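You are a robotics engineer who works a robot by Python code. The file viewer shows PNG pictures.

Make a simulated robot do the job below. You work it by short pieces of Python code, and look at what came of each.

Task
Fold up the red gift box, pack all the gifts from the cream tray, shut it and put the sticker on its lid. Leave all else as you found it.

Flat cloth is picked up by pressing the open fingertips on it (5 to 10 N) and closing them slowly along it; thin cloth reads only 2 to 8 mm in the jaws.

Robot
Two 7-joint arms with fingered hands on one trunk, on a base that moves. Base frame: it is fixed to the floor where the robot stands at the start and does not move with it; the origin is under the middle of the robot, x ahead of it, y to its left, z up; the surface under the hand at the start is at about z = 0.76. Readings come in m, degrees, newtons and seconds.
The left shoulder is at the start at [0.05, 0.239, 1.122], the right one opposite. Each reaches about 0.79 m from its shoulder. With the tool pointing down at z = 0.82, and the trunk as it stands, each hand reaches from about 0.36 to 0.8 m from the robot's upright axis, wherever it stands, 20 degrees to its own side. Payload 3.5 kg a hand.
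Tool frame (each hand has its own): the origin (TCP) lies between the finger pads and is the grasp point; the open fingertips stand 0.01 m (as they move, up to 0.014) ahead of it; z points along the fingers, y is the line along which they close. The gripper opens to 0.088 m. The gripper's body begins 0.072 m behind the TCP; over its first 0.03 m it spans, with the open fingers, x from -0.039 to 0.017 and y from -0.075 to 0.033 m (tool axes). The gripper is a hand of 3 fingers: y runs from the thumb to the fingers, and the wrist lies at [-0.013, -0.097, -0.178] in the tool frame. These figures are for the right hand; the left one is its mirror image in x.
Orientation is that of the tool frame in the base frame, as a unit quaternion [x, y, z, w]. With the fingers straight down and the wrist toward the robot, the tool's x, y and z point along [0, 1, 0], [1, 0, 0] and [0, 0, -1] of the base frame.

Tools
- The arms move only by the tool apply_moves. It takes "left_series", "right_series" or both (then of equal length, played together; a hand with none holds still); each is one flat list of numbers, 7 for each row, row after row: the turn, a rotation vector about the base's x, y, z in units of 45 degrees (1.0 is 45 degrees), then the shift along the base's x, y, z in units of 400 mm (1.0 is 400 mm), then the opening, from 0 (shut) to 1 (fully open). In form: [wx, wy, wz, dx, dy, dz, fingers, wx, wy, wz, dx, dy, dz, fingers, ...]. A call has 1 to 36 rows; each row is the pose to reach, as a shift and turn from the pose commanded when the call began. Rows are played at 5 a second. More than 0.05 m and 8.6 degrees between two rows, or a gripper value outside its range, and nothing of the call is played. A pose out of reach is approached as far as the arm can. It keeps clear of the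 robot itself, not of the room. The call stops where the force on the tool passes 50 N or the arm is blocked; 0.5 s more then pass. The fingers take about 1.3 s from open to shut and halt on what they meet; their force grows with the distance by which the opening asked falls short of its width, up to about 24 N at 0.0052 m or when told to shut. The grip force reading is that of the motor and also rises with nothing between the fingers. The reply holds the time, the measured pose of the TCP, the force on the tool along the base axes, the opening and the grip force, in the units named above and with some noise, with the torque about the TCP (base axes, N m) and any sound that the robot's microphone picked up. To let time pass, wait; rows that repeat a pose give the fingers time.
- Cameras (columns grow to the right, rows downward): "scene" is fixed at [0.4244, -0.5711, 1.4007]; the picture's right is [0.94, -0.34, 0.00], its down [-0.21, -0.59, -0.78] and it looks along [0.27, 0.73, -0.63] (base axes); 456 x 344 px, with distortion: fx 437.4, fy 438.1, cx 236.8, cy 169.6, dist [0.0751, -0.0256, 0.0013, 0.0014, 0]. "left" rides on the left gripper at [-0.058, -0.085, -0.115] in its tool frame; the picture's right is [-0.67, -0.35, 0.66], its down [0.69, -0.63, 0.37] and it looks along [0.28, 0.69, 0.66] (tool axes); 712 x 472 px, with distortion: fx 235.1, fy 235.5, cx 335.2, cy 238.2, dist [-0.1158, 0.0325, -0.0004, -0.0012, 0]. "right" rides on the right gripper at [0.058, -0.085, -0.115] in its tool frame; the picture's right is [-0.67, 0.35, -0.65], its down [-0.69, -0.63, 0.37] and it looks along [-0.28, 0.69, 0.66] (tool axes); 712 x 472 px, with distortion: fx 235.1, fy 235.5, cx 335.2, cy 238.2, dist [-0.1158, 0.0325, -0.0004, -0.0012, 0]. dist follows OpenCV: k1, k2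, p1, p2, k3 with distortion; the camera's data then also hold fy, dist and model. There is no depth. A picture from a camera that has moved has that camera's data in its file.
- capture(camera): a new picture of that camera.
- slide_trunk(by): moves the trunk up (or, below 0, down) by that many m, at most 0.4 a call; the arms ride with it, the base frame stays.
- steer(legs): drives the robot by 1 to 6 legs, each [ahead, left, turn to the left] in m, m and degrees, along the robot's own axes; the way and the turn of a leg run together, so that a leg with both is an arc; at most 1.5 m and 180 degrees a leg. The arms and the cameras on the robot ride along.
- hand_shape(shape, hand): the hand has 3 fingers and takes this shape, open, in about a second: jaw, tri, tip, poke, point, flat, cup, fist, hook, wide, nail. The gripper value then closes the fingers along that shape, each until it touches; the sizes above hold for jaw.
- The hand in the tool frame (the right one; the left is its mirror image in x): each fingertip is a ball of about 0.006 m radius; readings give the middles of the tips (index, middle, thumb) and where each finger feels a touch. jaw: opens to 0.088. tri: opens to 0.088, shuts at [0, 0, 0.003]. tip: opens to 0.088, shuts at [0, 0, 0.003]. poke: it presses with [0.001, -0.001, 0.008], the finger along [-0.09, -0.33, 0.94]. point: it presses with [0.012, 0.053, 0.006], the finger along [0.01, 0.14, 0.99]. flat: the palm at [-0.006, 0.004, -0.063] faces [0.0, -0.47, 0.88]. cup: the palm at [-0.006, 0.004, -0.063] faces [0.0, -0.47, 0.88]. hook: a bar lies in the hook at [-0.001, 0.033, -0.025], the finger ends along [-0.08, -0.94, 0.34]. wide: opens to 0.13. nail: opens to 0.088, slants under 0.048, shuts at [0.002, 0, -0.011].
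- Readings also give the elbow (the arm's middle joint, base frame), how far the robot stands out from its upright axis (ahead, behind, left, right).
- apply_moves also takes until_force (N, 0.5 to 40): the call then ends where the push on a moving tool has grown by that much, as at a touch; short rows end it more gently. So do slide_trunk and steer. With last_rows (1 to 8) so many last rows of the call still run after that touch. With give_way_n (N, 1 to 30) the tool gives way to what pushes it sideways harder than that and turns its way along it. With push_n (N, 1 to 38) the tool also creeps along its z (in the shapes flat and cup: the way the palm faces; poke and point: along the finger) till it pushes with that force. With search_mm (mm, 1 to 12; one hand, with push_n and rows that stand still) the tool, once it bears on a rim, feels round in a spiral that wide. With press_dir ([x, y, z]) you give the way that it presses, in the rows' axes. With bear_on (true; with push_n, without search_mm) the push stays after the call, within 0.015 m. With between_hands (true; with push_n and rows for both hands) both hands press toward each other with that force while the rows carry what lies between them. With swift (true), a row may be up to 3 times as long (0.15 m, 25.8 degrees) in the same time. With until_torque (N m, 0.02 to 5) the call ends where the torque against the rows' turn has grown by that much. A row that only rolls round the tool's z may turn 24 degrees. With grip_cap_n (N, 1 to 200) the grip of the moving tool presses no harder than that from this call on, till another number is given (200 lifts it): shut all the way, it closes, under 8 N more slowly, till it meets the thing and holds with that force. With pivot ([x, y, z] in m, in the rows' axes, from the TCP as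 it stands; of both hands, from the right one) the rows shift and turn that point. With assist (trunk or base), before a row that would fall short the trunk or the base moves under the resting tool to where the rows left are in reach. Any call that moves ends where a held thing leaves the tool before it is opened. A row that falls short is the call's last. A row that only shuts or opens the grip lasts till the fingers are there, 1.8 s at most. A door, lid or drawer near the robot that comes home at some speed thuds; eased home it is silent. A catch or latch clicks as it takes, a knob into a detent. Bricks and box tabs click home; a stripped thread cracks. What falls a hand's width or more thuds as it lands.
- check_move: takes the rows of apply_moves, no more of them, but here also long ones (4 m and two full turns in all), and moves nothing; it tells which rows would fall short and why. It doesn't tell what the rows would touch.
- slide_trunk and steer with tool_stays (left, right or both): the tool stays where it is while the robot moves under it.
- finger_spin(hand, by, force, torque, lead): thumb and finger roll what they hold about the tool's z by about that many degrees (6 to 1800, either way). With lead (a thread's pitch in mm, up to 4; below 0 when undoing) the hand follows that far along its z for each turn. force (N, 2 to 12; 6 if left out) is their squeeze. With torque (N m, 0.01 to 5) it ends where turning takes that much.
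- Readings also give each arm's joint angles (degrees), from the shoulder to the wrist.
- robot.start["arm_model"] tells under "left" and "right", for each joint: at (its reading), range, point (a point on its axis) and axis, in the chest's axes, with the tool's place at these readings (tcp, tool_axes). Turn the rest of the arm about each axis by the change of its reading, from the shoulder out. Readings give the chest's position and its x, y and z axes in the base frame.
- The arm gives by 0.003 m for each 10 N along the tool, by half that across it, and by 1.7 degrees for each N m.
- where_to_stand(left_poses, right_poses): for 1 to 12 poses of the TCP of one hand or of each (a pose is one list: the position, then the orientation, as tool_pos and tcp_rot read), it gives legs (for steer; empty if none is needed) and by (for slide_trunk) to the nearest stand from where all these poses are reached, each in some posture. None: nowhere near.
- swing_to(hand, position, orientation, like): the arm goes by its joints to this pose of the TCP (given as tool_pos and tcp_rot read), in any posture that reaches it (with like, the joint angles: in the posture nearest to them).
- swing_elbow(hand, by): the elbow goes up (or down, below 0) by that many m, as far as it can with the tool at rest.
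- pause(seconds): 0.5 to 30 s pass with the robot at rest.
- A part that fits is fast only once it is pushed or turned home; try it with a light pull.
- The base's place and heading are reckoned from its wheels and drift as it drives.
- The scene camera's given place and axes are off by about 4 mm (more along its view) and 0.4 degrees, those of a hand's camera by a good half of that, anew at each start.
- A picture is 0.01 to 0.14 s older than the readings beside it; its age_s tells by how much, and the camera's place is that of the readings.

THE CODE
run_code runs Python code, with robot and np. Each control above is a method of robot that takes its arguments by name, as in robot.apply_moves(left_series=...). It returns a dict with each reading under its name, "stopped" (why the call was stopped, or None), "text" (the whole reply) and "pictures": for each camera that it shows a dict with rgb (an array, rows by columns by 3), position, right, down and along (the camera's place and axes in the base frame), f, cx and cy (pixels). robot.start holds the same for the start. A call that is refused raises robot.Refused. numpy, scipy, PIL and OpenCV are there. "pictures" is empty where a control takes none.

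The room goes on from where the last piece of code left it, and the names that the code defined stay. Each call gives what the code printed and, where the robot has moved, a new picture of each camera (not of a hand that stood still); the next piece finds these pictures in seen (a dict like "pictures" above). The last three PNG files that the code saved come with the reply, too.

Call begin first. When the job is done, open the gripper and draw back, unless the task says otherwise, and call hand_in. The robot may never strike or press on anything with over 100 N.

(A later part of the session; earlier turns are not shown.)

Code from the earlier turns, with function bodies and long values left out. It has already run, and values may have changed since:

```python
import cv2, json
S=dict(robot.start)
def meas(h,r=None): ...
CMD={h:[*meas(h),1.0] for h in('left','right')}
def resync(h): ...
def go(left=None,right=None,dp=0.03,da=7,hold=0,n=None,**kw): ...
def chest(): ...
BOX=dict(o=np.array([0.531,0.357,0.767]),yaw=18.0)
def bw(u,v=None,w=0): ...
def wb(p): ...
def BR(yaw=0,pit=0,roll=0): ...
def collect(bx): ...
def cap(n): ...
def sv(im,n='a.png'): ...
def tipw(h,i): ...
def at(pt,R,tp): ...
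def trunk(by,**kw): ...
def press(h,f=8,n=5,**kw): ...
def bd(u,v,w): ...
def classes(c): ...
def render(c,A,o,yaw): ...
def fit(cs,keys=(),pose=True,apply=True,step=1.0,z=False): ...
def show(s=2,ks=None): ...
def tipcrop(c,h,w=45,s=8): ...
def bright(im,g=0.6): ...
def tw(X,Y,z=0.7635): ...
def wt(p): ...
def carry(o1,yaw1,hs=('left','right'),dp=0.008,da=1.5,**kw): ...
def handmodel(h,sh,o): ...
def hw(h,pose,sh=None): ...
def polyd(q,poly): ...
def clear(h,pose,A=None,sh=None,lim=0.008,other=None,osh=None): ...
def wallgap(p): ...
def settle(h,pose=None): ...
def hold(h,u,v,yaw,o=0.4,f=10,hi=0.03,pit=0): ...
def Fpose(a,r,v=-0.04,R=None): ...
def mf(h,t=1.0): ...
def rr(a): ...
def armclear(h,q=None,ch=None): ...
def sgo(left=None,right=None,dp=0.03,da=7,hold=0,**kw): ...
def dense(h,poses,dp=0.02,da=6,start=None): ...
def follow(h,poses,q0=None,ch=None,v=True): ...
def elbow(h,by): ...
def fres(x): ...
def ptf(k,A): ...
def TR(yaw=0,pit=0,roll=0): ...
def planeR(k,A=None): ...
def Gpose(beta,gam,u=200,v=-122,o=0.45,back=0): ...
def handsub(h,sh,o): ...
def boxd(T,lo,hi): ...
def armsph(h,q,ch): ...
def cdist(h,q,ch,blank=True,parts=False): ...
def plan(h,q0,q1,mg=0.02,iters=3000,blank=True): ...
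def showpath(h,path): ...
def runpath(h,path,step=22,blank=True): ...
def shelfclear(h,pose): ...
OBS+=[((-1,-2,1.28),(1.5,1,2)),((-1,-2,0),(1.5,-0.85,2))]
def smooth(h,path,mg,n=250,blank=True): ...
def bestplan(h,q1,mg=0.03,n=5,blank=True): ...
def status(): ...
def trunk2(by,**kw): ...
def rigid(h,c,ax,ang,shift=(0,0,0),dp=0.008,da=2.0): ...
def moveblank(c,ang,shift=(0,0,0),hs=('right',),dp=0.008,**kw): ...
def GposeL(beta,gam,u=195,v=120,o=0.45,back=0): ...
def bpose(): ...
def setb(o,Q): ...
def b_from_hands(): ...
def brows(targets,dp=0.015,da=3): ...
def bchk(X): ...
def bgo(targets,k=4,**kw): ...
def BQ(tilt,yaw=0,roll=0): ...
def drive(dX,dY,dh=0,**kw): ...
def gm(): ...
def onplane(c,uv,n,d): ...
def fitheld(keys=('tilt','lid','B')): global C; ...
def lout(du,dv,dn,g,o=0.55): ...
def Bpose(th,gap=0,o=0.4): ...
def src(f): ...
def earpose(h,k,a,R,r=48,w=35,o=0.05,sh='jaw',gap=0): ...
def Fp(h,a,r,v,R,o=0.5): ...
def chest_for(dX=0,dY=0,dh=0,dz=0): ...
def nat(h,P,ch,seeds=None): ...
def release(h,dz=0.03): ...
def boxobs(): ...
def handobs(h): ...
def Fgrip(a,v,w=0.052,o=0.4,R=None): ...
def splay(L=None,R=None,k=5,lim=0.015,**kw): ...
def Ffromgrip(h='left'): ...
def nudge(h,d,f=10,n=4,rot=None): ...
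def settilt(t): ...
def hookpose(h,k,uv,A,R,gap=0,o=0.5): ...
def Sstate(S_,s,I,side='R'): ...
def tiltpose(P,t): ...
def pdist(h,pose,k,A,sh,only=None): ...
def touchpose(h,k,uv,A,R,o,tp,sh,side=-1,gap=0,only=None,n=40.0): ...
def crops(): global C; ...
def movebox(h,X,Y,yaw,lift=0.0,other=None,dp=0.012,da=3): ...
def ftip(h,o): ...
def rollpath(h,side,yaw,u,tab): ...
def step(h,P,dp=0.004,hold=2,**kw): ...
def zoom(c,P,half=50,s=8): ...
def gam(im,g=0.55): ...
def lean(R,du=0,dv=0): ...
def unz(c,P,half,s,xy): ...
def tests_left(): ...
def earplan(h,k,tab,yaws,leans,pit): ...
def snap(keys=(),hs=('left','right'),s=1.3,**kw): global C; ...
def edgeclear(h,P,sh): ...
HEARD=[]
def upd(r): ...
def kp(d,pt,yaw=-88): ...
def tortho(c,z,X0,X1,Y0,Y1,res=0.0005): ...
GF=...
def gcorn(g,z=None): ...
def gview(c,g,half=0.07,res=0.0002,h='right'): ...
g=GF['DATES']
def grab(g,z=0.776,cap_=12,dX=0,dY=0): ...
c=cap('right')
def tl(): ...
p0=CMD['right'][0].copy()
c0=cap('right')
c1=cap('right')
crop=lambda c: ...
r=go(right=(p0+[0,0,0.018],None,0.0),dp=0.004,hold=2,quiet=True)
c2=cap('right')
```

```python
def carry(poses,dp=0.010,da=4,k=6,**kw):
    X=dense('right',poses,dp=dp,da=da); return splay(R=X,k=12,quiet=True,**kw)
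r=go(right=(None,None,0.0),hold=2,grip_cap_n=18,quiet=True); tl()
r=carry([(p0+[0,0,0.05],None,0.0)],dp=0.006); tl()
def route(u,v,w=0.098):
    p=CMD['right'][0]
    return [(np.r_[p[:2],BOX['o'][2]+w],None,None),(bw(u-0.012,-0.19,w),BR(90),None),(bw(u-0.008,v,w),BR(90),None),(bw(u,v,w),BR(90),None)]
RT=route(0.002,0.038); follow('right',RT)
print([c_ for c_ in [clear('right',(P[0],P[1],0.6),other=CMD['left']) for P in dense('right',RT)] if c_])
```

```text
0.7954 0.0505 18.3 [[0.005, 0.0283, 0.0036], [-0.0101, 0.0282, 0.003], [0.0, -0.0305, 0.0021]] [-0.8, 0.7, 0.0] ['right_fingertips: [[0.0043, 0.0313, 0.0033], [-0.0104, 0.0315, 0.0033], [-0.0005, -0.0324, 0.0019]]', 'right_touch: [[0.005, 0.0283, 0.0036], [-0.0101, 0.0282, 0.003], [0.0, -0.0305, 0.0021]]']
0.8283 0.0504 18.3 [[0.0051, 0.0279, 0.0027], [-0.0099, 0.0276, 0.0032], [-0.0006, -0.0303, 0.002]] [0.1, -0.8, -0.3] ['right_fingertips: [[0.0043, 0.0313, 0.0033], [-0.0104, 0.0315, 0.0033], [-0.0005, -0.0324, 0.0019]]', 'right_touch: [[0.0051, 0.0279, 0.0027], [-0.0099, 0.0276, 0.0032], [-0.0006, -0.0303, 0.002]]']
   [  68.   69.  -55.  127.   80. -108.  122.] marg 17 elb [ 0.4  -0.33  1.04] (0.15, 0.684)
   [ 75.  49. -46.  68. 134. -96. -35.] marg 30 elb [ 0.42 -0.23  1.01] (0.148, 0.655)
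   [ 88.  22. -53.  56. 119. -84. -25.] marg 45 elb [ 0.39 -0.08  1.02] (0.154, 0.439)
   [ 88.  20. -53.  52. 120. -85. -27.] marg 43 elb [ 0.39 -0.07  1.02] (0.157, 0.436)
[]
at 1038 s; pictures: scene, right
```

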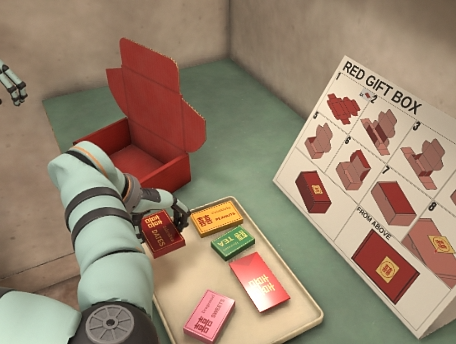

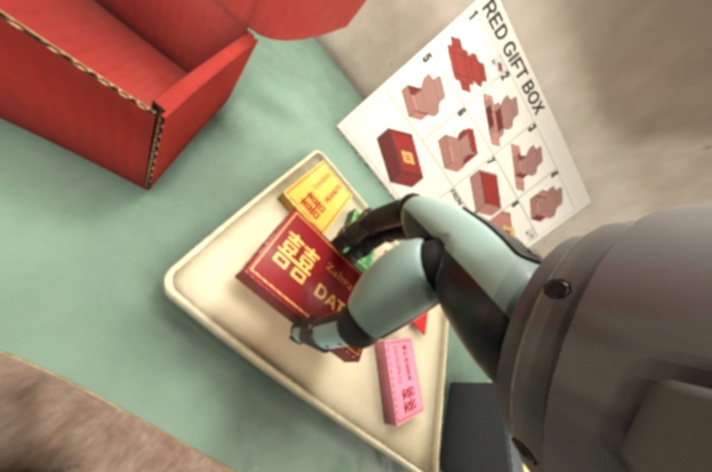

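```python
RT=route(0.002,0.038)
r=carry([(bw(-0.02,-0.2,0.065),BR(90),0.0),(bw(-0.01,-0.2,0.098),BR(90),0.0)]+RT[2:]); tl()
settle('right'); upd(robot.pause(seconds=0.5))
im=snap(); sv(im,'ov.png'); print(wb(meas('right')[0]))
```

```text
0.8634 0.0502 18.0 [[0.0052, 0.0283, 0.0034], [-0.0085, 0.0278, 0.0033], [0.0, -0.0302, 0.003]] [-0.1, 0.2, 0.1] ['right_fingertips: [[0.0043, 0.0302, 0.0033], [-0.0086, 0.0318, 0.0033], [0.0002, -0.0331, 0.0031]]', 'right_touch: [[0.0052, 0.0283, 0.0034], [-0.0085, 0.0278, 0.0033], [0.0, -0.0302, 0.003]]']
fit [0.4739 0.2379 0.7635] 28.57 {} gain 3017
[-0.00347446  0.03885321  0.0977    ]
at 1054 s; pictures: scene, right, ov.png
```

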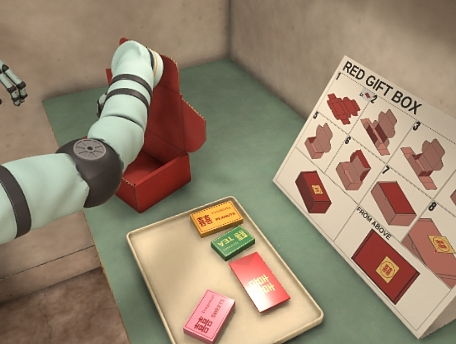

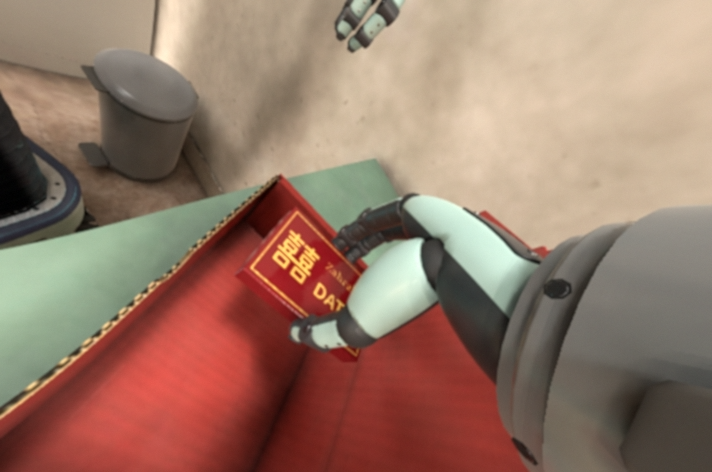

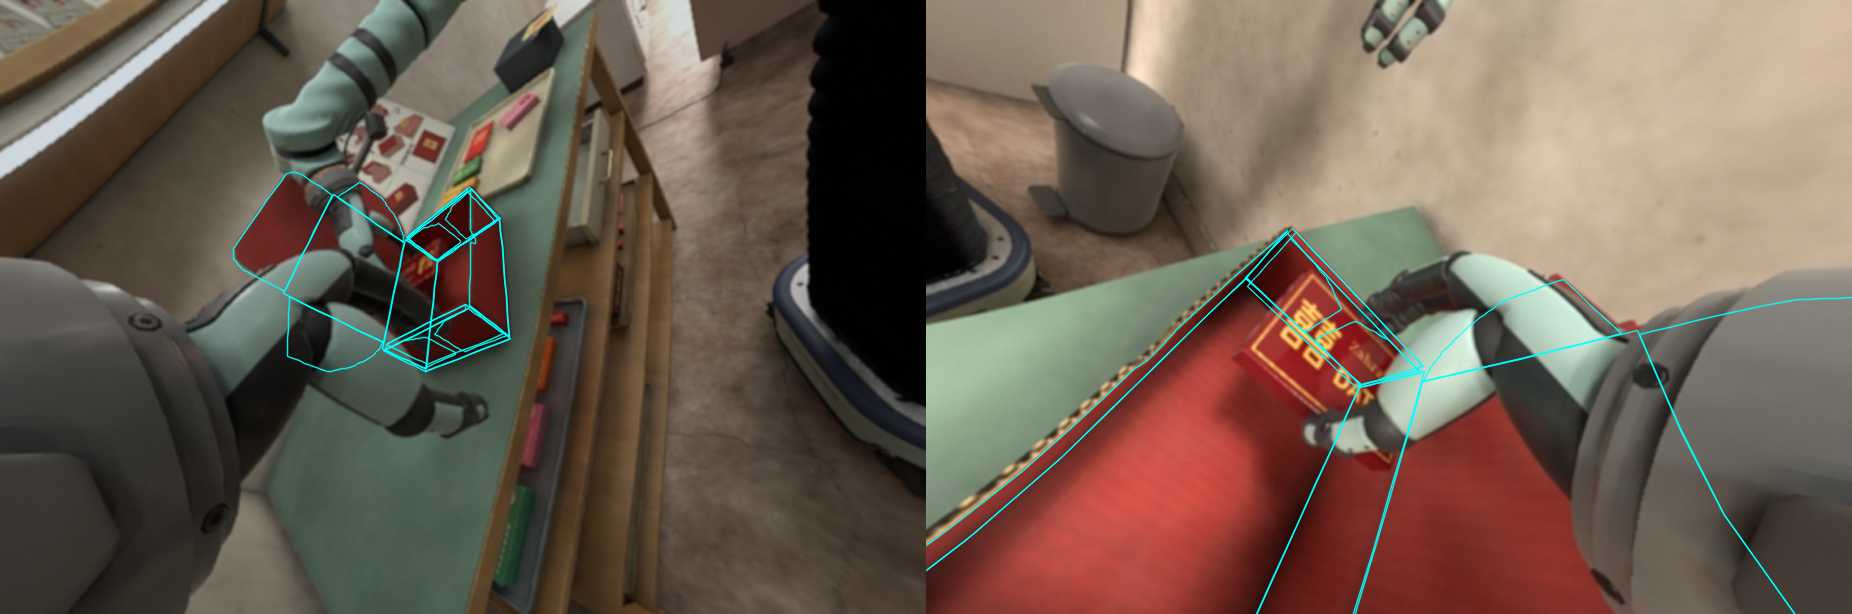

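```python
BOX['o']=np.array([0.4722,0.2365,0.7635]); BOX['yaw']=28.5
def put(u,v,w,o,up=0.098):
    global r
    r=go(right=(bw(u,v,CMD['right'][0][2]-BOX['o'][2]),BR(90),0.0),quiet=True); settle('right')
    r=go(right=(bw(u,v,w+0.008),BR(90),0.0),dp=0.008,until_force=4,quiet=True); tl()
    if r['stopped']: return
    r=go(right=(bw(u,v,w-0.004),BR(90),0.0),dp=0.002,until_force=2.5,quiet=True); tl(); print(wb(meas('right')[0]))
    resync('right'); p=CMD['right'][0].copy(); CMD['right'][2]=S['right_opening']/0.088
    r=go(right=(p,None,o),n=3,hold=3,quiet=True); tl()
    r=go(right=(bw(u,v,up),None,o),dp=0.008,quiet=True,until_force=5); tl()
put(0.001,0.036,0.011,0.72)
```

```text
0.7815 0.0502 17.6 [[0.0052, 0.0278, 0.0033], [-0.0095, 0.0279, 0.0033], [0.0014, -0.0306, 0.0035]] [0.6, 0.1, 0.1] ['right_fingertips: [[0.0043, 0.0302, 0.0033], [-0.0099, 0.0311, 0.0025], [0.0011, -0.0326, 0.0023]]', 'right_touch: [[0.0052, 0.0278, 0.0033], [-0.0095, 0.0279, 0.0033], [0.0014, -0.0306, 0.0035]]']
t=1060.6 stop=stopped in row 5 (right hand): the force on the tool changed by as much as was asked; the commanded pose now lies on the row's line, as far along as the tool got
 r p=[0.4556, 0.2678, 0.7747] F=[-0.2, -0.2, 0.3] M=[-0.03, -0.02, 0.01] op=0.0503 gf=17.9 elb=[0.3764, -0.0673, 0.9878]
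  right_touch: [[0.005, 0.028, 0.0031], [-0.011, 0.0278, 0.0032], [-0.0001, -0.0304, 0.0033]] | right joints allow a turn about the tool's z of: [150.0, -10.0] | stops so far: 2 | stopped in row 5 (right hand): the force on the tool changed by as much as was asked; the commanded pose now lies on the row's line, as far along as the tool got
0.7747 0.0503 17.9 [[0.005, 0.028, 0.0031], [-0.011, 0.0278, 0.0032], [-0.0001, -0.0304, 0.0033]] [-0.2, -0.2, 0.3] ['right_fingertips: [[0.0043, 0.0302, 0.0033], [-0.0105, 0.0325, 0.0026], [0.0, -0.0331, 0.0026]]', 'right_touch: [[0.005, 0.028, 0.0031], [-0.011, 0.0278, 0.0032], [-0.0001, -0.0304, 0.0033]]']
[0.00034671 0.03542781 0.0112    ]
0.7747 0.0623 0.0 [[0.005, 0.028, 0.0031], [-0.011, 0.0278, 0.0032], [-0.0001, -0.0304, 0.0033]] [0.2, -0.7, 0.3] ['right_fingertips: [[0.0044, 0.0372, 0.0028], [-0.0099, 0.0385, 0.0027], [0.0, -0.0388, 0.0013]]']
0.8619 0.0623 0.2 [[0.005, 0.028, 0.0031], [-0.011, 0.0278, 0.0032], [-0.0001, -0.0304, 0.0033]] [-0.3, -0.3, 0.8] ['right_fingertips: [[0.0044, 0.0372, 0.0028], [-0.0099, 0.0385, 0.0027], [0.0, -0.0388, 0.0013]]']
at 1066 s; pictures: scene, right
```

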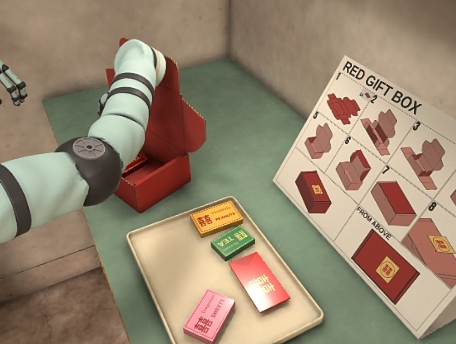

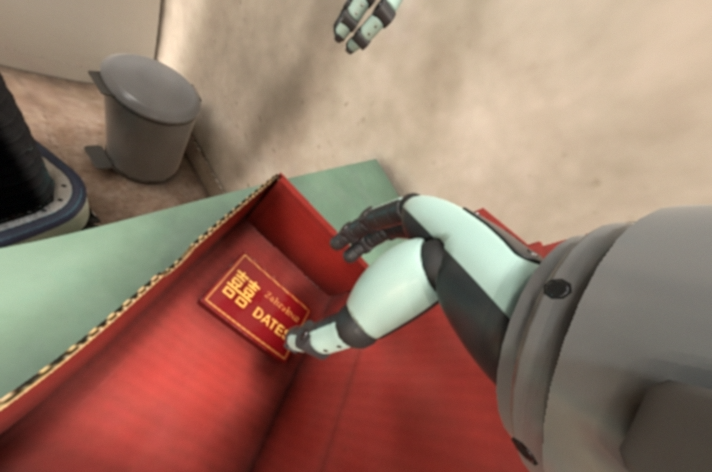

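```python
def hover(g,yaw,o,z=0.812,off=(0,0)):
    p=CMD['right'][0]; X=[]
    if wb(p)[1]>-0.17: X+=[(bw(-0.012,-0.19,0.098),BR(90),o)]
    X+=[(tw(g['X']+off[0],g['Y']+off[1],0.85),TR(yaw),o),(tw(g['X']+off[0],g['Y']+off[1],z),TR(yaw),o)]
    q=follow('right',X,v=False); assert q is not None; print(q.round())
    splay(R=dense('right',X,dp=0.025,da=7),k=10,quiet=True); settle('right'); upd(robot.pause(seconds=0.5))
    c=cap('right'); sv(gview(c,g),'g.png'); return c
g=GF['TEA']; c=hover(g,100.3,0.57,off=(-0.003,-0.0005))
```

```text
[ 67.  57. -45.  60. 137. -93. -47.]
at 1073 s; pictures: scene, right, g.png
```

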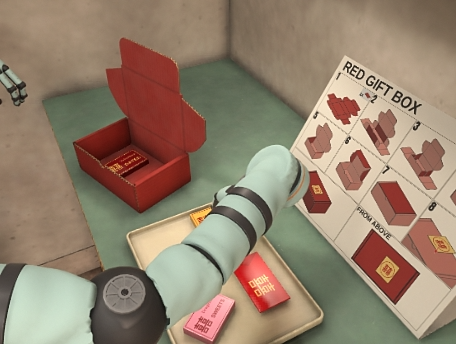

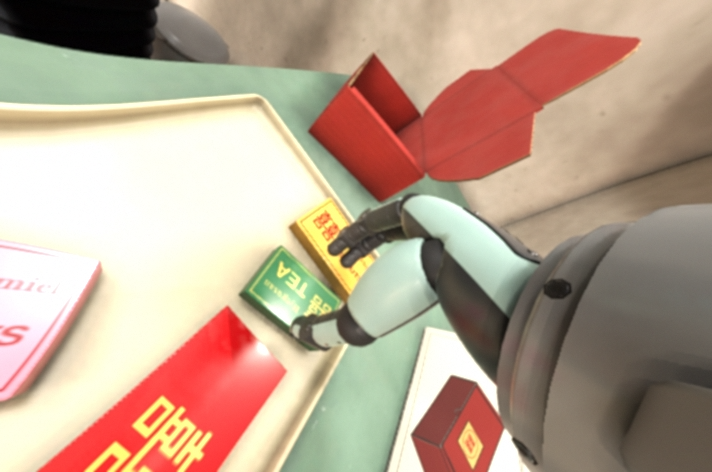

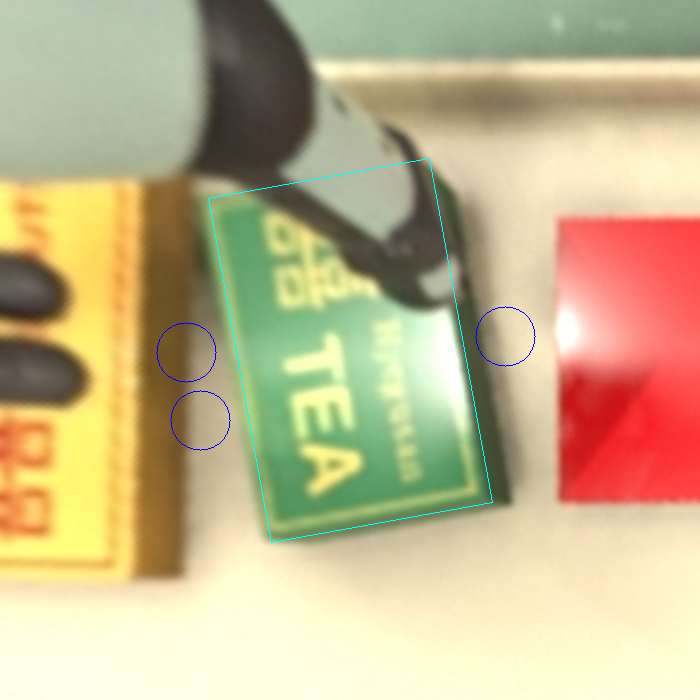

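```python
def tl(): print(round(meas('right')[0][2],4),S['right_opening'],S['right_finger_force'],S['right_wrist_force'],r['stopped'],[l for l in r['text'].split('\n') if 'right_touch' in l or 'heard' in l])
def lift(h=0.04):
    global r
    resync('right'); p0=CMD['right'][0].copy(); print('grasp z',p0[2])
    r=go(right=(p0+[0,0,0.008],None,0.0),dp=0.003,hold=1,quiet=True); tl()
    if r['stopped']: return False
    r=go(right=(p0+[0,0,h],None,0.0),dp=0.005,hold=1,quiet=True); tl()
    return not r['stopped']
r=grab(g,z=0.7775,cap_=16,dX=-0.003,dY=0.0)
if not r['stopped']: ok=lift()
```

```text
t=1074.5 stop=None
 r p=[0.6081, -0.0397, 0.7783] F=[0.8, -0.8, 0.9] M=[0.1, 0.01, -0.06] op=0.0496 gf=0.2 elb=[0.4055, -0.2805, 0.9901]
  right_touch: [-, [-0.0103, 0.0425, -0.0007], -] | right joints allow a turn about the tool's z of: [160.0, -30.0] | stops so far: 2
t=1075.8 stop=None
 r p=[0.6085, -0.0387, 0.7771] F=[0.3, -0.3, -1.0] M=[-0.01, -0.05, 0.0] op=0.0386 gf=16.0 elb=[0.4055, -0.2805, 0.9901]
  right_touch: [[0.0059, 0.0234, 0.0028], [-0.0094, 0.0222, 0.0033], [-0.0005, -0.0231, 0.0023]] | right joints allow a turn about the tool's z of: [160.0, -30.0] | stops so far: 2
grasp z 0.7771
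0.7848 0.0385 16.4 [0.1, 0.4, -0.1] None ['right_touch: [[0.0056, 0.0237, 0.0032], [-0.0086, 0.022, 0.0026], [-0.0004, -0.0235, 0.0017]]']
0.8172 0.0385 16.2 [-0.2, -0.1, -0.4] None ['right_touch: [[0.0054, 0.0233, 0.0024], [-0.0094, 0.0221, 0.0031], [0.0, -0.0226, 0.0019]]']
at 1079 s; pictures: scene, right
```

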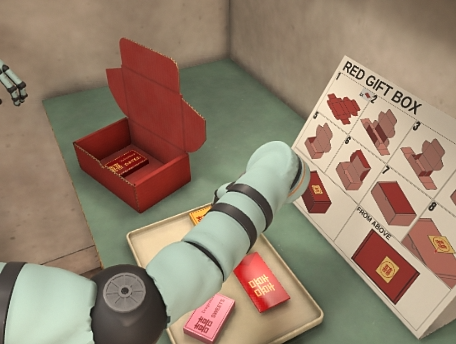

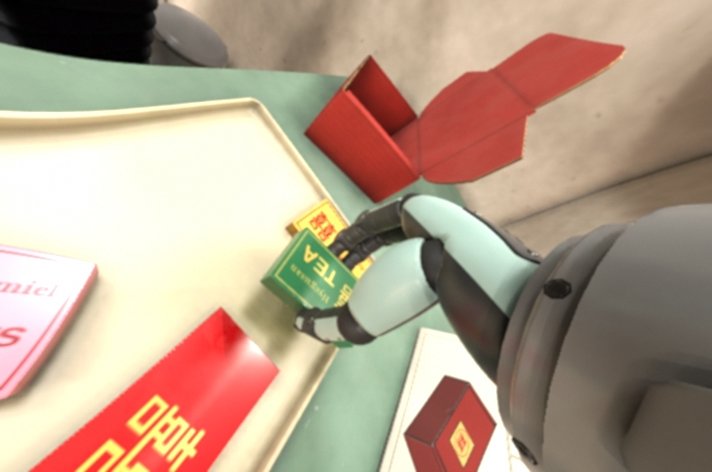

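```python
def tobox(u,v):
    global r
    X=[(bw(-0.012,-0.21,0.07),BR(90),0.0),(bw(-0.01,-0.2,0.098),BR(90),0.0),(bw(u-0.006,v,0.098),BR(90),0.0),(bw(u,v,0.098),BR(90),0.0)]
    assert follow('right',X,v=False) is not None
    bad=[c_ for c_ in [clear('right',(P[0],P[1],0.6),other=CMD['left'],lim=0.004) for P in dense('right',X)] if c_]; print(bad)
    assert not bad
    r=carry(X); tl()
tobox(-0.001,0.039)
put(-0.001,0.039,0.0265,0.6)
```

```text
[]
0.862 0.0388 15.6 [0.6, -0.1, -0.4] None ['right_touch: [[0.0041, 0.0219, 0.0025], [-0.0092, 0.0221, 0.0024], [0.0004, -0.0224, 0.0026]]']
0.7957 0.0388 16.0 [0.1, 0.9, -0.2] None ['right_touch: [[0.005, 0.0213, 0.0033], [-0.0078, 0.0229, 0.0033], [-0.0006, -0.0229, 0.0015]]']
t=1094.7 stop=stopped in row 6 (right hand): the force on the tool changed by as much as was asked; the commanded pose now lies on the row's line, as far along as the tool got
 r p=[0.4534, 0.2726, 0.7898] F=[-0.1, 0.1, 1.2] M=[-0.01, -0.05, 0.02] op=0.0384 gf=16.2 elb=[0.3802, -0.0633, 0.9934]
  right_touch: [[0.0056, 0.0227, 0.0031], [-0.0097, 0.023, 0.0035], [0.0013, -0.0226, 0.0014]] | right joints allow a turn about the tool's z of: [150.0, -10.0] | stops so far: 2 | stopped in row 6 (right hand): the force on the tool changed by as much as was asked; the commanded pose now lies on the row's line, as far along as the tool got
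0.7898 0.0384 16.2 [-0.1, 0.1, 1.2] stopped in row 6 (right hand): the force on the tool changed by as much as was asked; the commanded pose now lies on the row's line, as far along as the tool got ['right_touch: [[0.0056, 0.0227, 0.0031], [-0.0097, 0.023, 0.0035], [0.0013, -0.0226, 0.0014]]']
[0.00070367 0.04069588 0.0263    ]
0.7895 0.0526 0.0 [-1.3, -0.5, -0.4] None []
0.8623 0.0526 0.0 [0.4, -0.2, 0.2] None []
at 1100 s; pictures: scene, right
```

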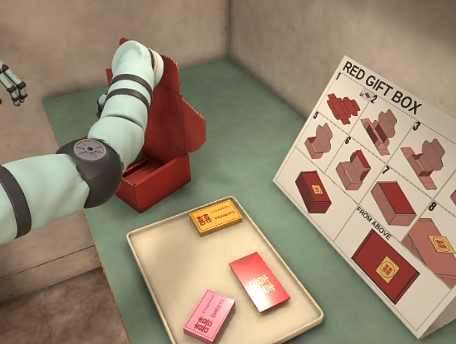

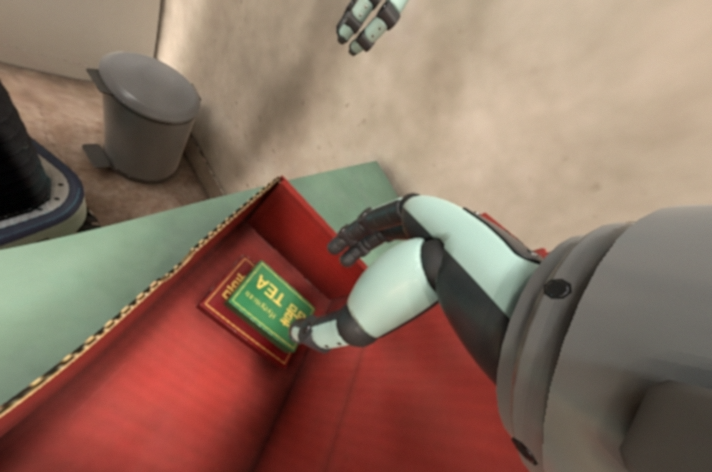

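```python
g=GF['PEANUTS']; c=hover(g,90,0.3,z=0.80)
r=go(right=(tw(g['X'],g['Y'],0.786),TR(90),0.3),dp=0.003,until_force=2.5,quiet=True); tl()
resync('right')
rows=[float(x) for t in [0,0]+list(np.linspace(0,1,8)[1:])+[1] for x in (0,0,0,*(tw(-0.008,-0.026,0)*t/0.4),0.3)]
r=robot.apply_moves(right_series=rows,push_n=3,press_dir=[0,0,-1]); upd(r); resync('right'); tl(); print(wt(meas('right')[0]))
r=go(right=(CMD['right'][0]+[0,0,0.025],TR(90),0.3),dp=0.008,quiet=True)
r=go(right=(None,None,0.8),hold=3,quiet=True)
g.update(X=g['X']-0.008,Y=g['Y']-0.026); c=cap('right'); sv(gview(c,g),'g2.png')
```

```text
[ 69.  52. -48.  64. 125. -78. -35.]
t=1107.4 stop=stopped in row 5 (right hand): the force on the tool changed by as much as was asked; the commanded pose now lies on the row's line, as far along as the tool got
 r p=[0.5978, 0.0302, 0.7892] F=[-0.2, -0.4, 0.3] M=[-0.07, 0.02, 0.02] op=0.0253 gf=0.0 elb=[0.4088, -0.2622, 0.9907]
  right joints allow a turn about the tool's z of: [150.0, -40.0] | stops so far: 2 | stopped in row 5 (right hand): the force on the tool changed by as much as was asked; the commanded pose now lies on the row's line, as far along as the tool got
0.7892 0.0253 0.0 [-0.2, -0.4, 0.3] stopped in row 5 (right hand): the force on the tool changed by as much as was asked; the commanded pose now lies on the row's line, as far along as the tool got []
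0.7897 0.0266 0.2 [-0.6, 1.2, 2.8] None ['right_touch: [[0.0081, 0.0203, 0.01], -, -]']
[ 0.58898296 -0.08452413  0.7897    ]
at 1112 s; pictures: scene, right, g.png, g2.png
```

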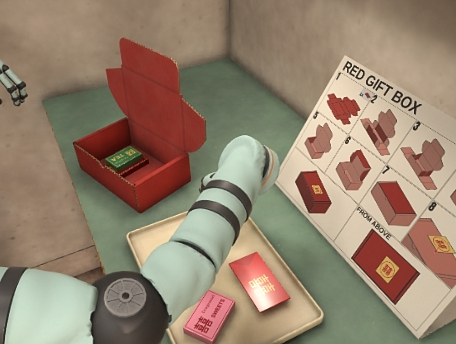

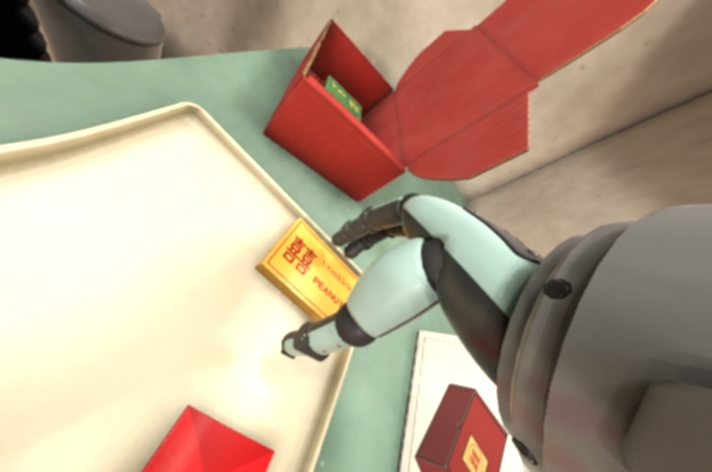

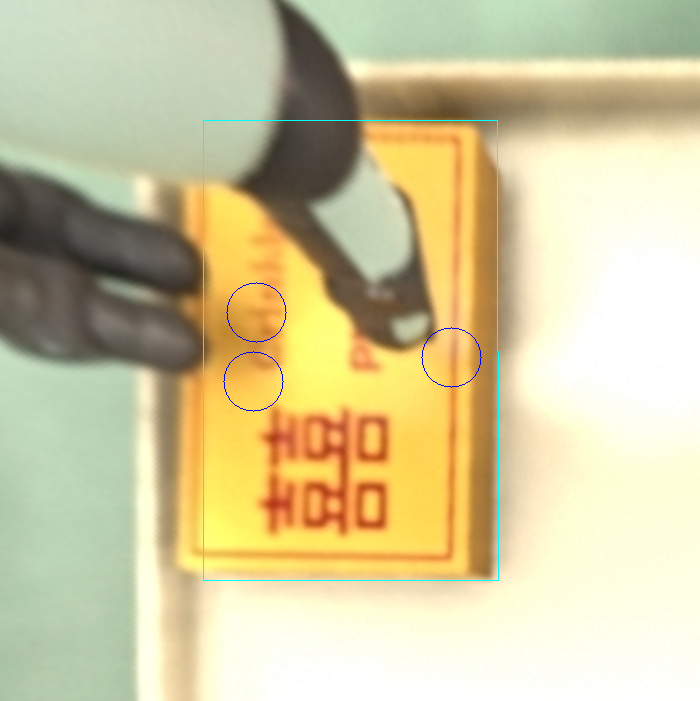

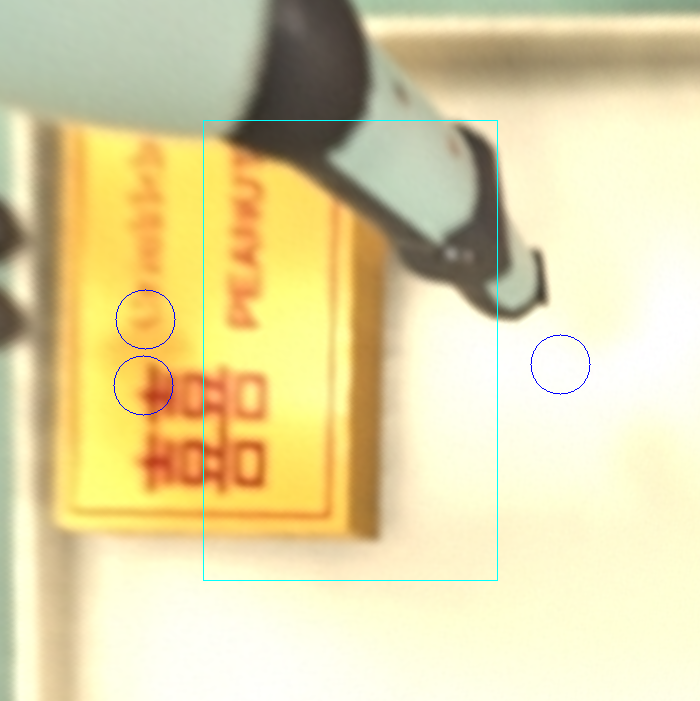

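```python
g.update(X=0.597,Y=-0.057,a=-1,z=0.780)
go(right=(tw(0.597,-0.023-0.0495,0.80),TR(89),1.0),hold=3,quiet=True); settle('right')
print([wt(tipw('right',i)).round(4) for i in range(3)])
c=cap('right'); sv(gview(c,g),'g.png')
r=go(right=(tw(0.597,-0.023-0.0495,0.783),None,1.0),dp=0.002,until_force=2.5,quiet=True); tl(); resync('right')
rows=[float(x) for t in [0,0]+list(np.linspace(0,1,13)[1:])+[1] for x in (0,0,0,*(tw(0,-0.020,0)*t/0.4),1.0)]
r=robot.apply_moves(right_series=rows,push_n=2.5,press_dir=[0,0,-1]); upd(r); resync('right'); tl(); print(wt(meas('right')[0]))
c=cap('right'); sv(gview(c,g),'g2.png')
```

```text
[array([ 0.5931, -0.0265,  0.7982]), array([ 0.6076, -0.0238,  0.7986]), array([ 0.5967, -0.124 ,  0.8009])]
t=1117.3 stop=stopped in row 9 (right hand): the force on the tool changed by as much as was asked; the commanded pose now lies on the row's line, as far along as the tool got
 r p=[0.6017, 0.0186, 0.7871] F=[0.0, -0.2, -0.5] M=[0.01, -0.02, -0.01] op=0.0869 gf=0.0 elb=[0.4122, -0.2681, 0.9903]
  right joints allow a turn about the tool's z of: [150.0, -40.0] | stops so far: 2 | stopped in row 9 (right hand): the force on the tool changed by as much as was asked; the commanded pose now lies on the row's line, as far along as the tool got
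0.7871 0.0869 0.0 [0.0, -0.2, -0.5] stopped in row 9 (right hand): the force on the tool changed by as much as was asked; the commanded pose now lies on the row's line, as far along as the tool got []
0.7791 0.0879 0.0 [0.3, -0.6, 0.2] None []
[ 0.59788359 -0.09254527  0.7791    ]
at 1121 s; pictures: scene, right, g.png, g2.png
```

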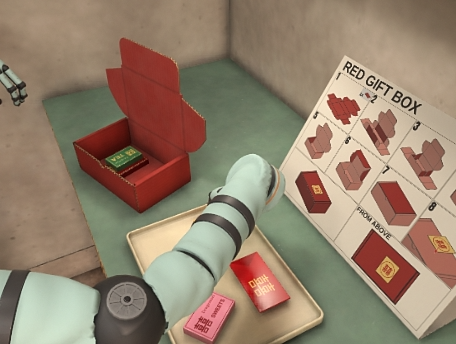

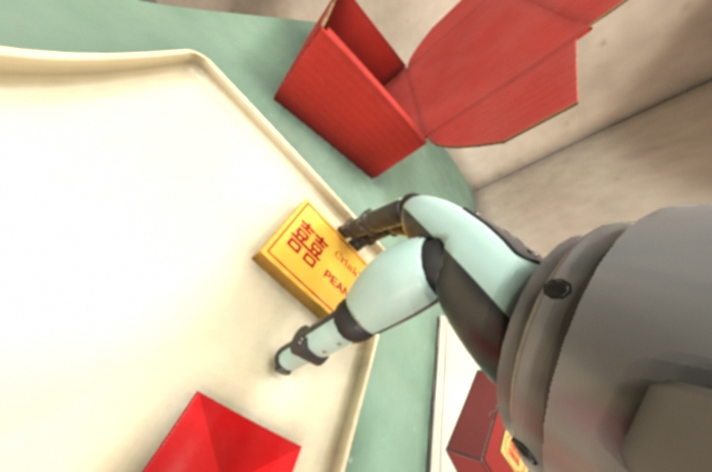

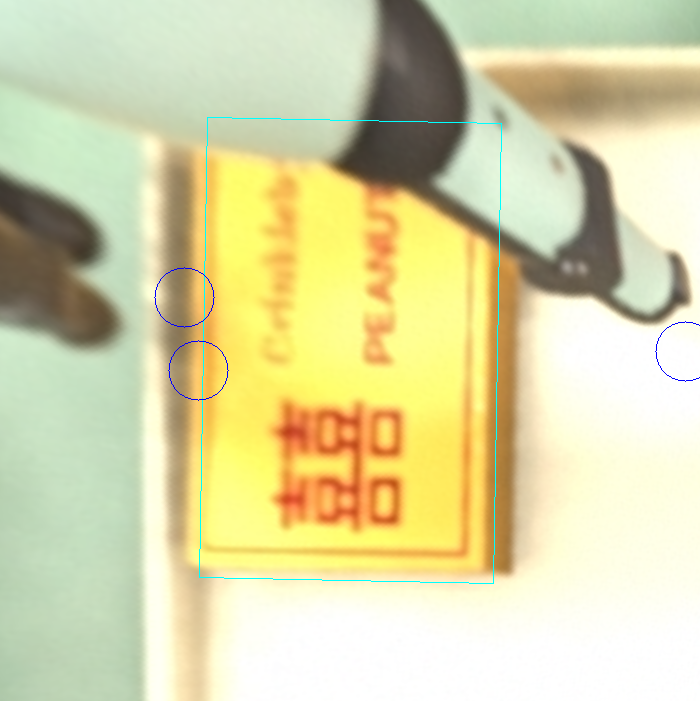

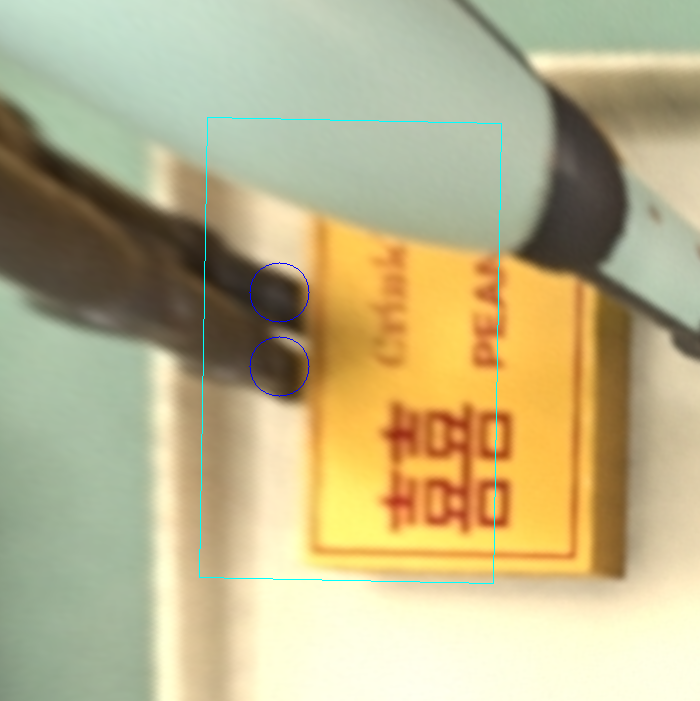

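```python
g.update(X=0.5975,Y=-0.077,a=-1.3)
go(right=(tw(g['X'],g['Y']-0.004,0.781),TR(88.7),0.88),n=4,hold=1,quiet=True)
go(right=(tw(g['X'],g['Y'],0.781),TR(88.7),0.78),n=3,hold=2,quiet=True); settle('right')
r=grab(g,z=0.777,cap_=16)
if not r['stopped'] and lift():
    tobox(0.001,-0.044); c=cap('right')
```

```text
t=1124.8 stop=None
 r p=[0.6034, 0.0137, 0.7783] F=[0.8, -0.9, -0.1] M=[0.0, 0.0, -0.03] op=0.069 gf=0.2 elb=[0.4088, -0.269, 0.9839]
  right joints allow a turn about the tool's z of: [150.0, -30.0] | stops so far: 2
t=1126.4 stop=None
 r p=[0.6034, 0.0136, 0.7781] F=[-0.5, 0.3, -0.3] M=[0.01, 0.0, -0.01] op=0.0519 gf=16.3 elb=[0.4079, -0.2678, 0.9819]
  right_touch: [[0.0052, 0.0273, 0.0022], [-0.0085, 0.0284, 0.0023], [-0.0005, -0.0299, 0.0028]] | right joints allow a turn about the tool's z of: [150.0, -30.0] | stops so far: 2
grasp z 0.7781
0.7855 0.052 15.8 [0.0, 0.0, -0.8] None ['right_touch: [[0.005, 0.0267, 0.0019], [-0.009, 0.0278, 0.0035], [0.0002, -0.0294, 0.0027]]']
0.8178 0.052 16.1 [-0.1, 0.0, -1.0] None ['right_touch: [[0.0045, 0.0271, 0.0029], [-0.0082, 0.0275, 0.0028], [-0.0005, -0.0296, 0.0026]]']
[]
0.8623 0.0516 16.3 [0.3, -1.0, 1.0] None ['right_touch: [[0.005, 0.0268, 0.0027], [-0.0089, 0.0281, 0.0029], [-0.0005, -0.0298, 0.0031]]']
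at 1136 s; pictures: scene, right
```

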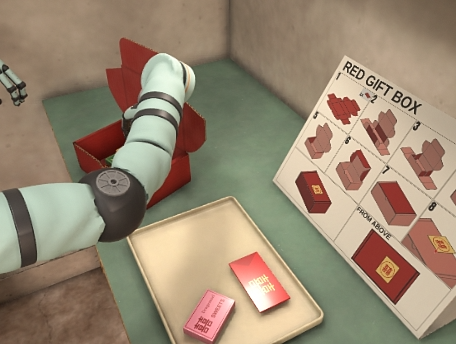

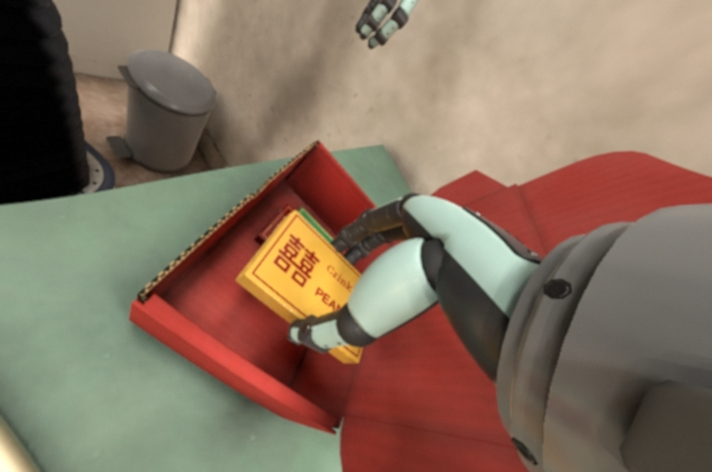

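```python
put(0.001,-0.044,0.012,0.70)
c=cap('right'); sv(c['rgb'],'in.png')
g=GF['SWEETS']; c=hover(g,127.3-180 if False else 127.3,0.7,z=0.815) if nat('right',(tw(g['X'],g['Y'],0.78),TR(127.3)),chest()) and False else None
for y in (127.3,-52.7):
    b=nat('right',(tw(g['X'],g['Y'],0.78),TR(y)),chest()); print(y,b and (b[0],b[1].round(),wt(b[2][3]).round(2)))
    follow('right',[(bw(-0.012,-0.19,0.098),BR(90)),(tw(g['X'],g['Y'],0.85),TR((y+110)/2)),(tw(g['X'],g['Y'],0.85),TR(y)),(tw(g['X'],g['Y'],0.778),TR(y))])
    nm,W,rr=hw('right',(tw(g['X'],g['Y'],0.778),TR(y),0.7)); print(min((boxd(wt(W),*OBS[2])-rr)))
```

```text
0.7816 0.0516 16.0 [0.2, -0.2, -0.7] None ['right_touch: [[0.0037, 0.0271, 0.0039], [-0.0086, 0.0274, 0.002], [-0.0006, -0.0297, 0.0027]]']
t=1142.9 stop=stopped in row 6 (right hand): the force on the tool changed by as much as was asked; the commanded pose now lies on the row's line, as far along as the tool got
 r p=[0.4938, 0.1991, 0.7757] F=[0.3, 0.6, -0.3] M=[-0.03, 0.01, -0.03] op=0.0513 gf=16.0 elb=[0.3985, -0.1279, 0.9749]
  right_touch: [[0.0048, 0.0271, 0.003], [-0.0091, 0.0271, 0.002], [-0.0001, -0.0292, 0.0031]] | right joints allow a turn about the tool's z of: [160.0, -20.0] | stops so far: 2 | stopped in row 6 (right hand): the force on the tool changed by as much as was asked; the commanded pose now lies on the row's line, as far along as the tool got
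0.7757 0.0513 16.0 [0.3, 0.6, -0.3] stopped in row 6 (right hand): the force on the tool changed by as much as was asked; the commanded pose now lies on the row's line, as far along as the tool got ['right_touch: [[0.0048, 0.0271, 0.003], [-0.0091, 0.0271, 0.002], [-0.0001, -0.0292, 0.0031]]']
[ 0.00113671 -0.04317439  0.0122    ]
0.7756 0.0617 0.1 [0.0, 0.4, 0.5] None []
0.8624 0.0617 0.2 [0.3, -0.1, -0.4] None []
127.3 (np.float64(17.91619656975189), array([  42.,   67.,  -26.,   77.,  146., -116.,  -60.]), array([ 0.3 , -0.43,  0.97]))
   [ 75.  49. -46.  68. 134. -97. -35.] marg 30 elb [ 0.42 -0.23  1.01] (0.148, 0.655)
   [  48.   80.  -34.   84.  154. -105.  -56.] marg 10 elb [ 0.36 -0.4   1.04] (0.139, 0.879)
   [  52.   78.  -36.   82.  157. -114.  -58.] marg 7 elb [ 0.37 -0.39  1.04] (0.139, 0.872)
   [  46.   71.  -36.   77.  148. -109.  -66.] marg 16 elb [ 0.36 -0.38  1.  ] (0.067, 0.872)
0.0009999999999997997
-52.7 (np.float64(7.307689771448054), array([  37.,   64.,  -31.,  116.,  157.,  142., -125.]), array([ 0.28, -0.43,  0.95]))
   [ 75.  49. -46.  68. 134. -97. -35.] marg 30 elb [ 0.42 -0.23  1.01] (0.148, 0.655)
   [ 35. 105. -39. 121.  81. -40.  47.] marg 23 elb [ 0.3  -0.45  1.14] (0.139, 0.871)
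   [  64.   83.  -57.  122.  100. -128.  169.] marg 3 elb [ 0.37 -0.39  1.07] (0.139, 0.761)
   [  56.   77.  -59.  117.   87. -121.  167.] marg 5 elb [ 0.37 -0.38  1.03] (0.067, 0.76)
0.027772430354863882
at 1148 s; pictures: scene, right, in.png
```

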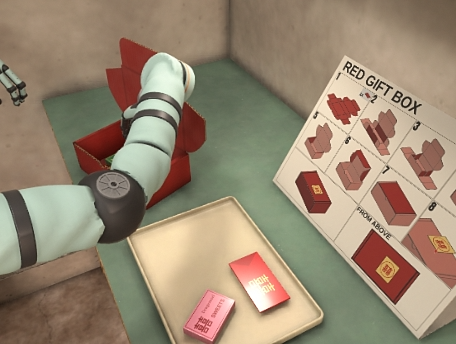

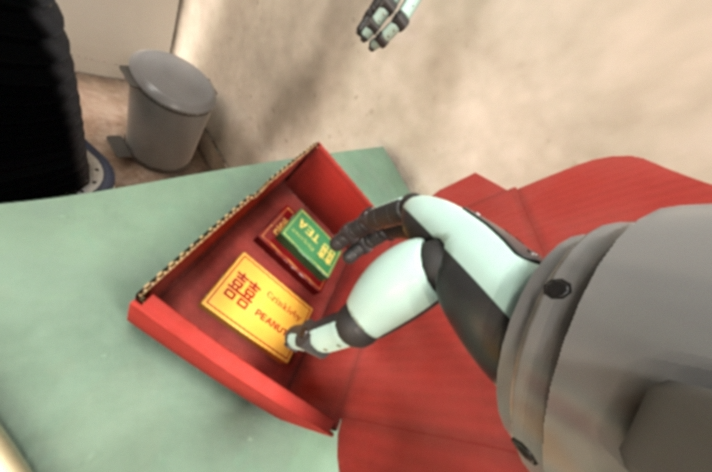

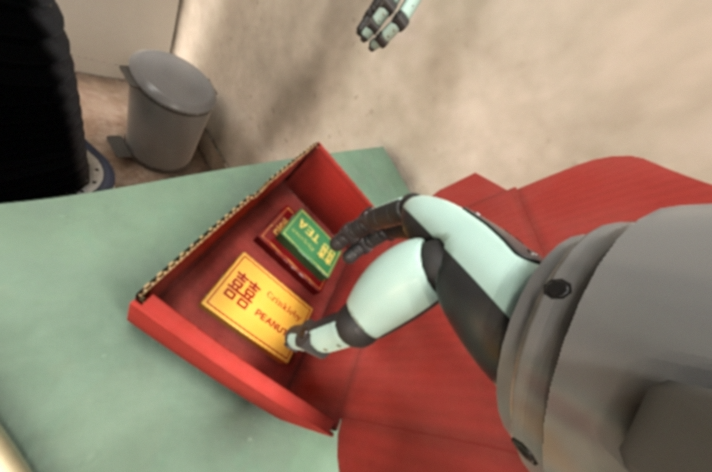

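```python
g=GF['SWEETS']; c=hover(g,127.3,0.68,z=0.815); status()
```

```text
[  49.   75.  -36.   80.  153. -111.  -62.]
left [0.305 0.329 0.92 ] [ 34.  65.  -3. 120. 117. -85.   5.] {'unit': 0.158, 'wall': 0.045, 'floor': 0.893, 'base': 0.649, 'torso': 0.275, 'blank': 0.126}
right [ 0.494 -0.249  0.814] [  49.   75.  -36.   80.  153. -111.  -62.] {'unit': 0.006, 'wall': 0.816, 'floor': 0.806, 'base': 0.572, 'torso': 0.334, 'blank': 0.118}
at 1155 s; pictures: scene, right, g.png
```

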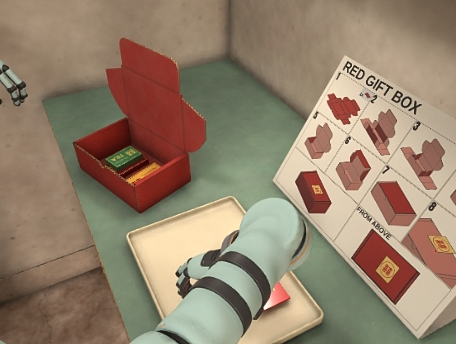

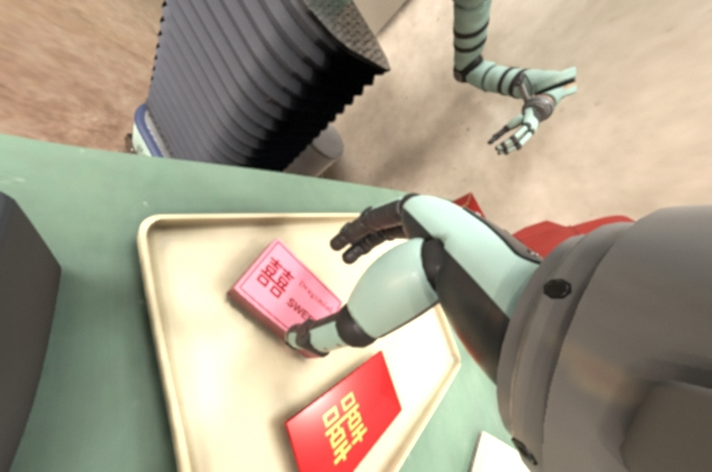

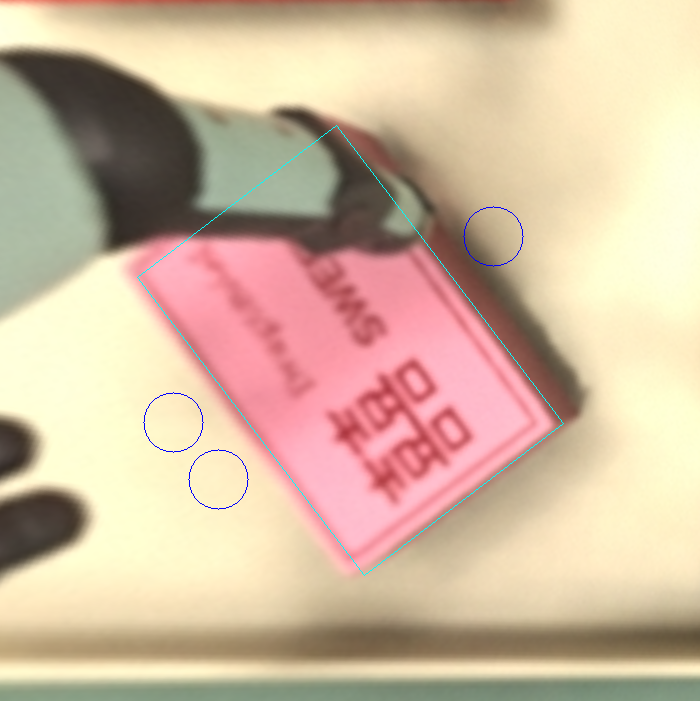

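```python
g.update(X=0.4945,Y=-0.2475)
go(right=(tw(g['X'],g['Y'],0.80),None,0.68),quiet=True); settle('right')
r=grab(g,z=0.777,cap_=16)
if not r['stopped'] and lift():
    r=carry([(tw(0.52,-0.14,0.825),TR(115),0.0)]); tl()
    tobox(0.001,-0.043); put(0.001,-0.043,0.0265,0.64)
```

```text
t=1158.3 stop=None
 r p=[0.5268, -0.1712, 0.7775] F=[0.9, -0.2, 0.5] M=[-0.01, 0.01, 0.0] op=0.0602 gf=0.0 elb=[0.3633, -0.3826, 0.9968]
  right joints allow a turn about the tool's z of: [80.0, -170.0] | stops so far: 2
t=1160.3 stop=None
 r p=[0.5268, -0.1712, 0.7777] F=[-0.1, -0.5, 0.9] M=[0.02, 0.01, 0.02] op=0.0445 gf=15.5 elb=[0.3633, -0.3826, 0.9968]
  right_touch: [[0.0048, 0.0255, 0.0023], [-0.0108, 0.0253, 0.004], [0.0008, -0.027, 0.0027]] | right joints allow a turn about the tool's z of: [80.0, -170.0] | stops so far: 2
grasp z 0.7777
0.7871 0.0445 16.2 [-0.2, -0.2, 0.2] None ['right_touch: [[0.0052, 0.025, 0.0025], [-0.0106, 0.0248, 0.0041], [0.0002, -0.0273, 0.003]]']
0.8193 0.0445 16.4 [0.4, 0.3, -0.3] None ['right_touch: [[0.0045, 0.0249, 0.0031], [-0.0098, 0.0252, 0.0041], [-0.0001, -0.0271, 0.0035]]']
0.8255 0.0444 16.8 [0.2, -1.2, -1.0] None ['right_touch: [[0.0047, 0.0249, 0.003], [-0.0087, 0.025, 0.0042], [-0.0008, -0.0269, 0.0031]]']
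[]
0.8624 0.0443 16.1 [-0.4, 0.2, -0.6] None ['right_touch: [[0.005, 0.0251, 0.0023], [-0.01, 0.0248, 0.0033], [0.0003, -0.0267, 0.0028]]']
0.798 0.0443 16.2 [-0.1, -0.2, 0.1] None ['right_touch: [[0.0044, 0.0246, 0.0035], [-0.0109, 0.0253, 0.003], [0.0001, -0.0274, 0.0042]]']
t=1180.4 stop=stopped in row 6 (right hand): the force on the tool changed by as much as was asked; the commanded pose now lies on the row's line, as far along as the tool got
 r p=[0.4942, 0.1979, 0.7897] F=[-0.1, -0.2, 0.1] M=[0.05, 0.01, 0.01] op=0.0443 gf=16.1 elb=[0.4012, -0.1323, 0.9795]
  right_touch: [[0.0045, 0.0246, 0.0031], [-0.0086, 0.0251, 0.004], [0.0001, -0.0273, 0.0034]] | right joints allow a turn about the tool's z of: [160.0, -20.0] | stops so far: 2 | stopped in row 6 (right hand): the force on the tool changed by as much as was asked; the commanded pose now lies on the row's line, as far along as the tool got
0.7897 0.0443 16.1 [-0.1, -0.2, 0.1] stopped in row 6 (right hand): the force on the tool changed by as much as was asked; the commanded pose now lies on the row's line, as far along as the tool got ['right_touch: [[0.0045, 0.0246, 0.0031], [-0.0086, 0.0251, 0.004], [0.0001, -0.0273, 0.0034]]']
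[ 0.00091565 -0.04441983  0.0262    ]
0.7886 0.0574 0.0 [-0.1, -0.4, -0.1] None []
0.8625 0.0574 0.0 [-0.5, 0.2, 0.2] None []
at 1185 s; pictures: scene, right
```

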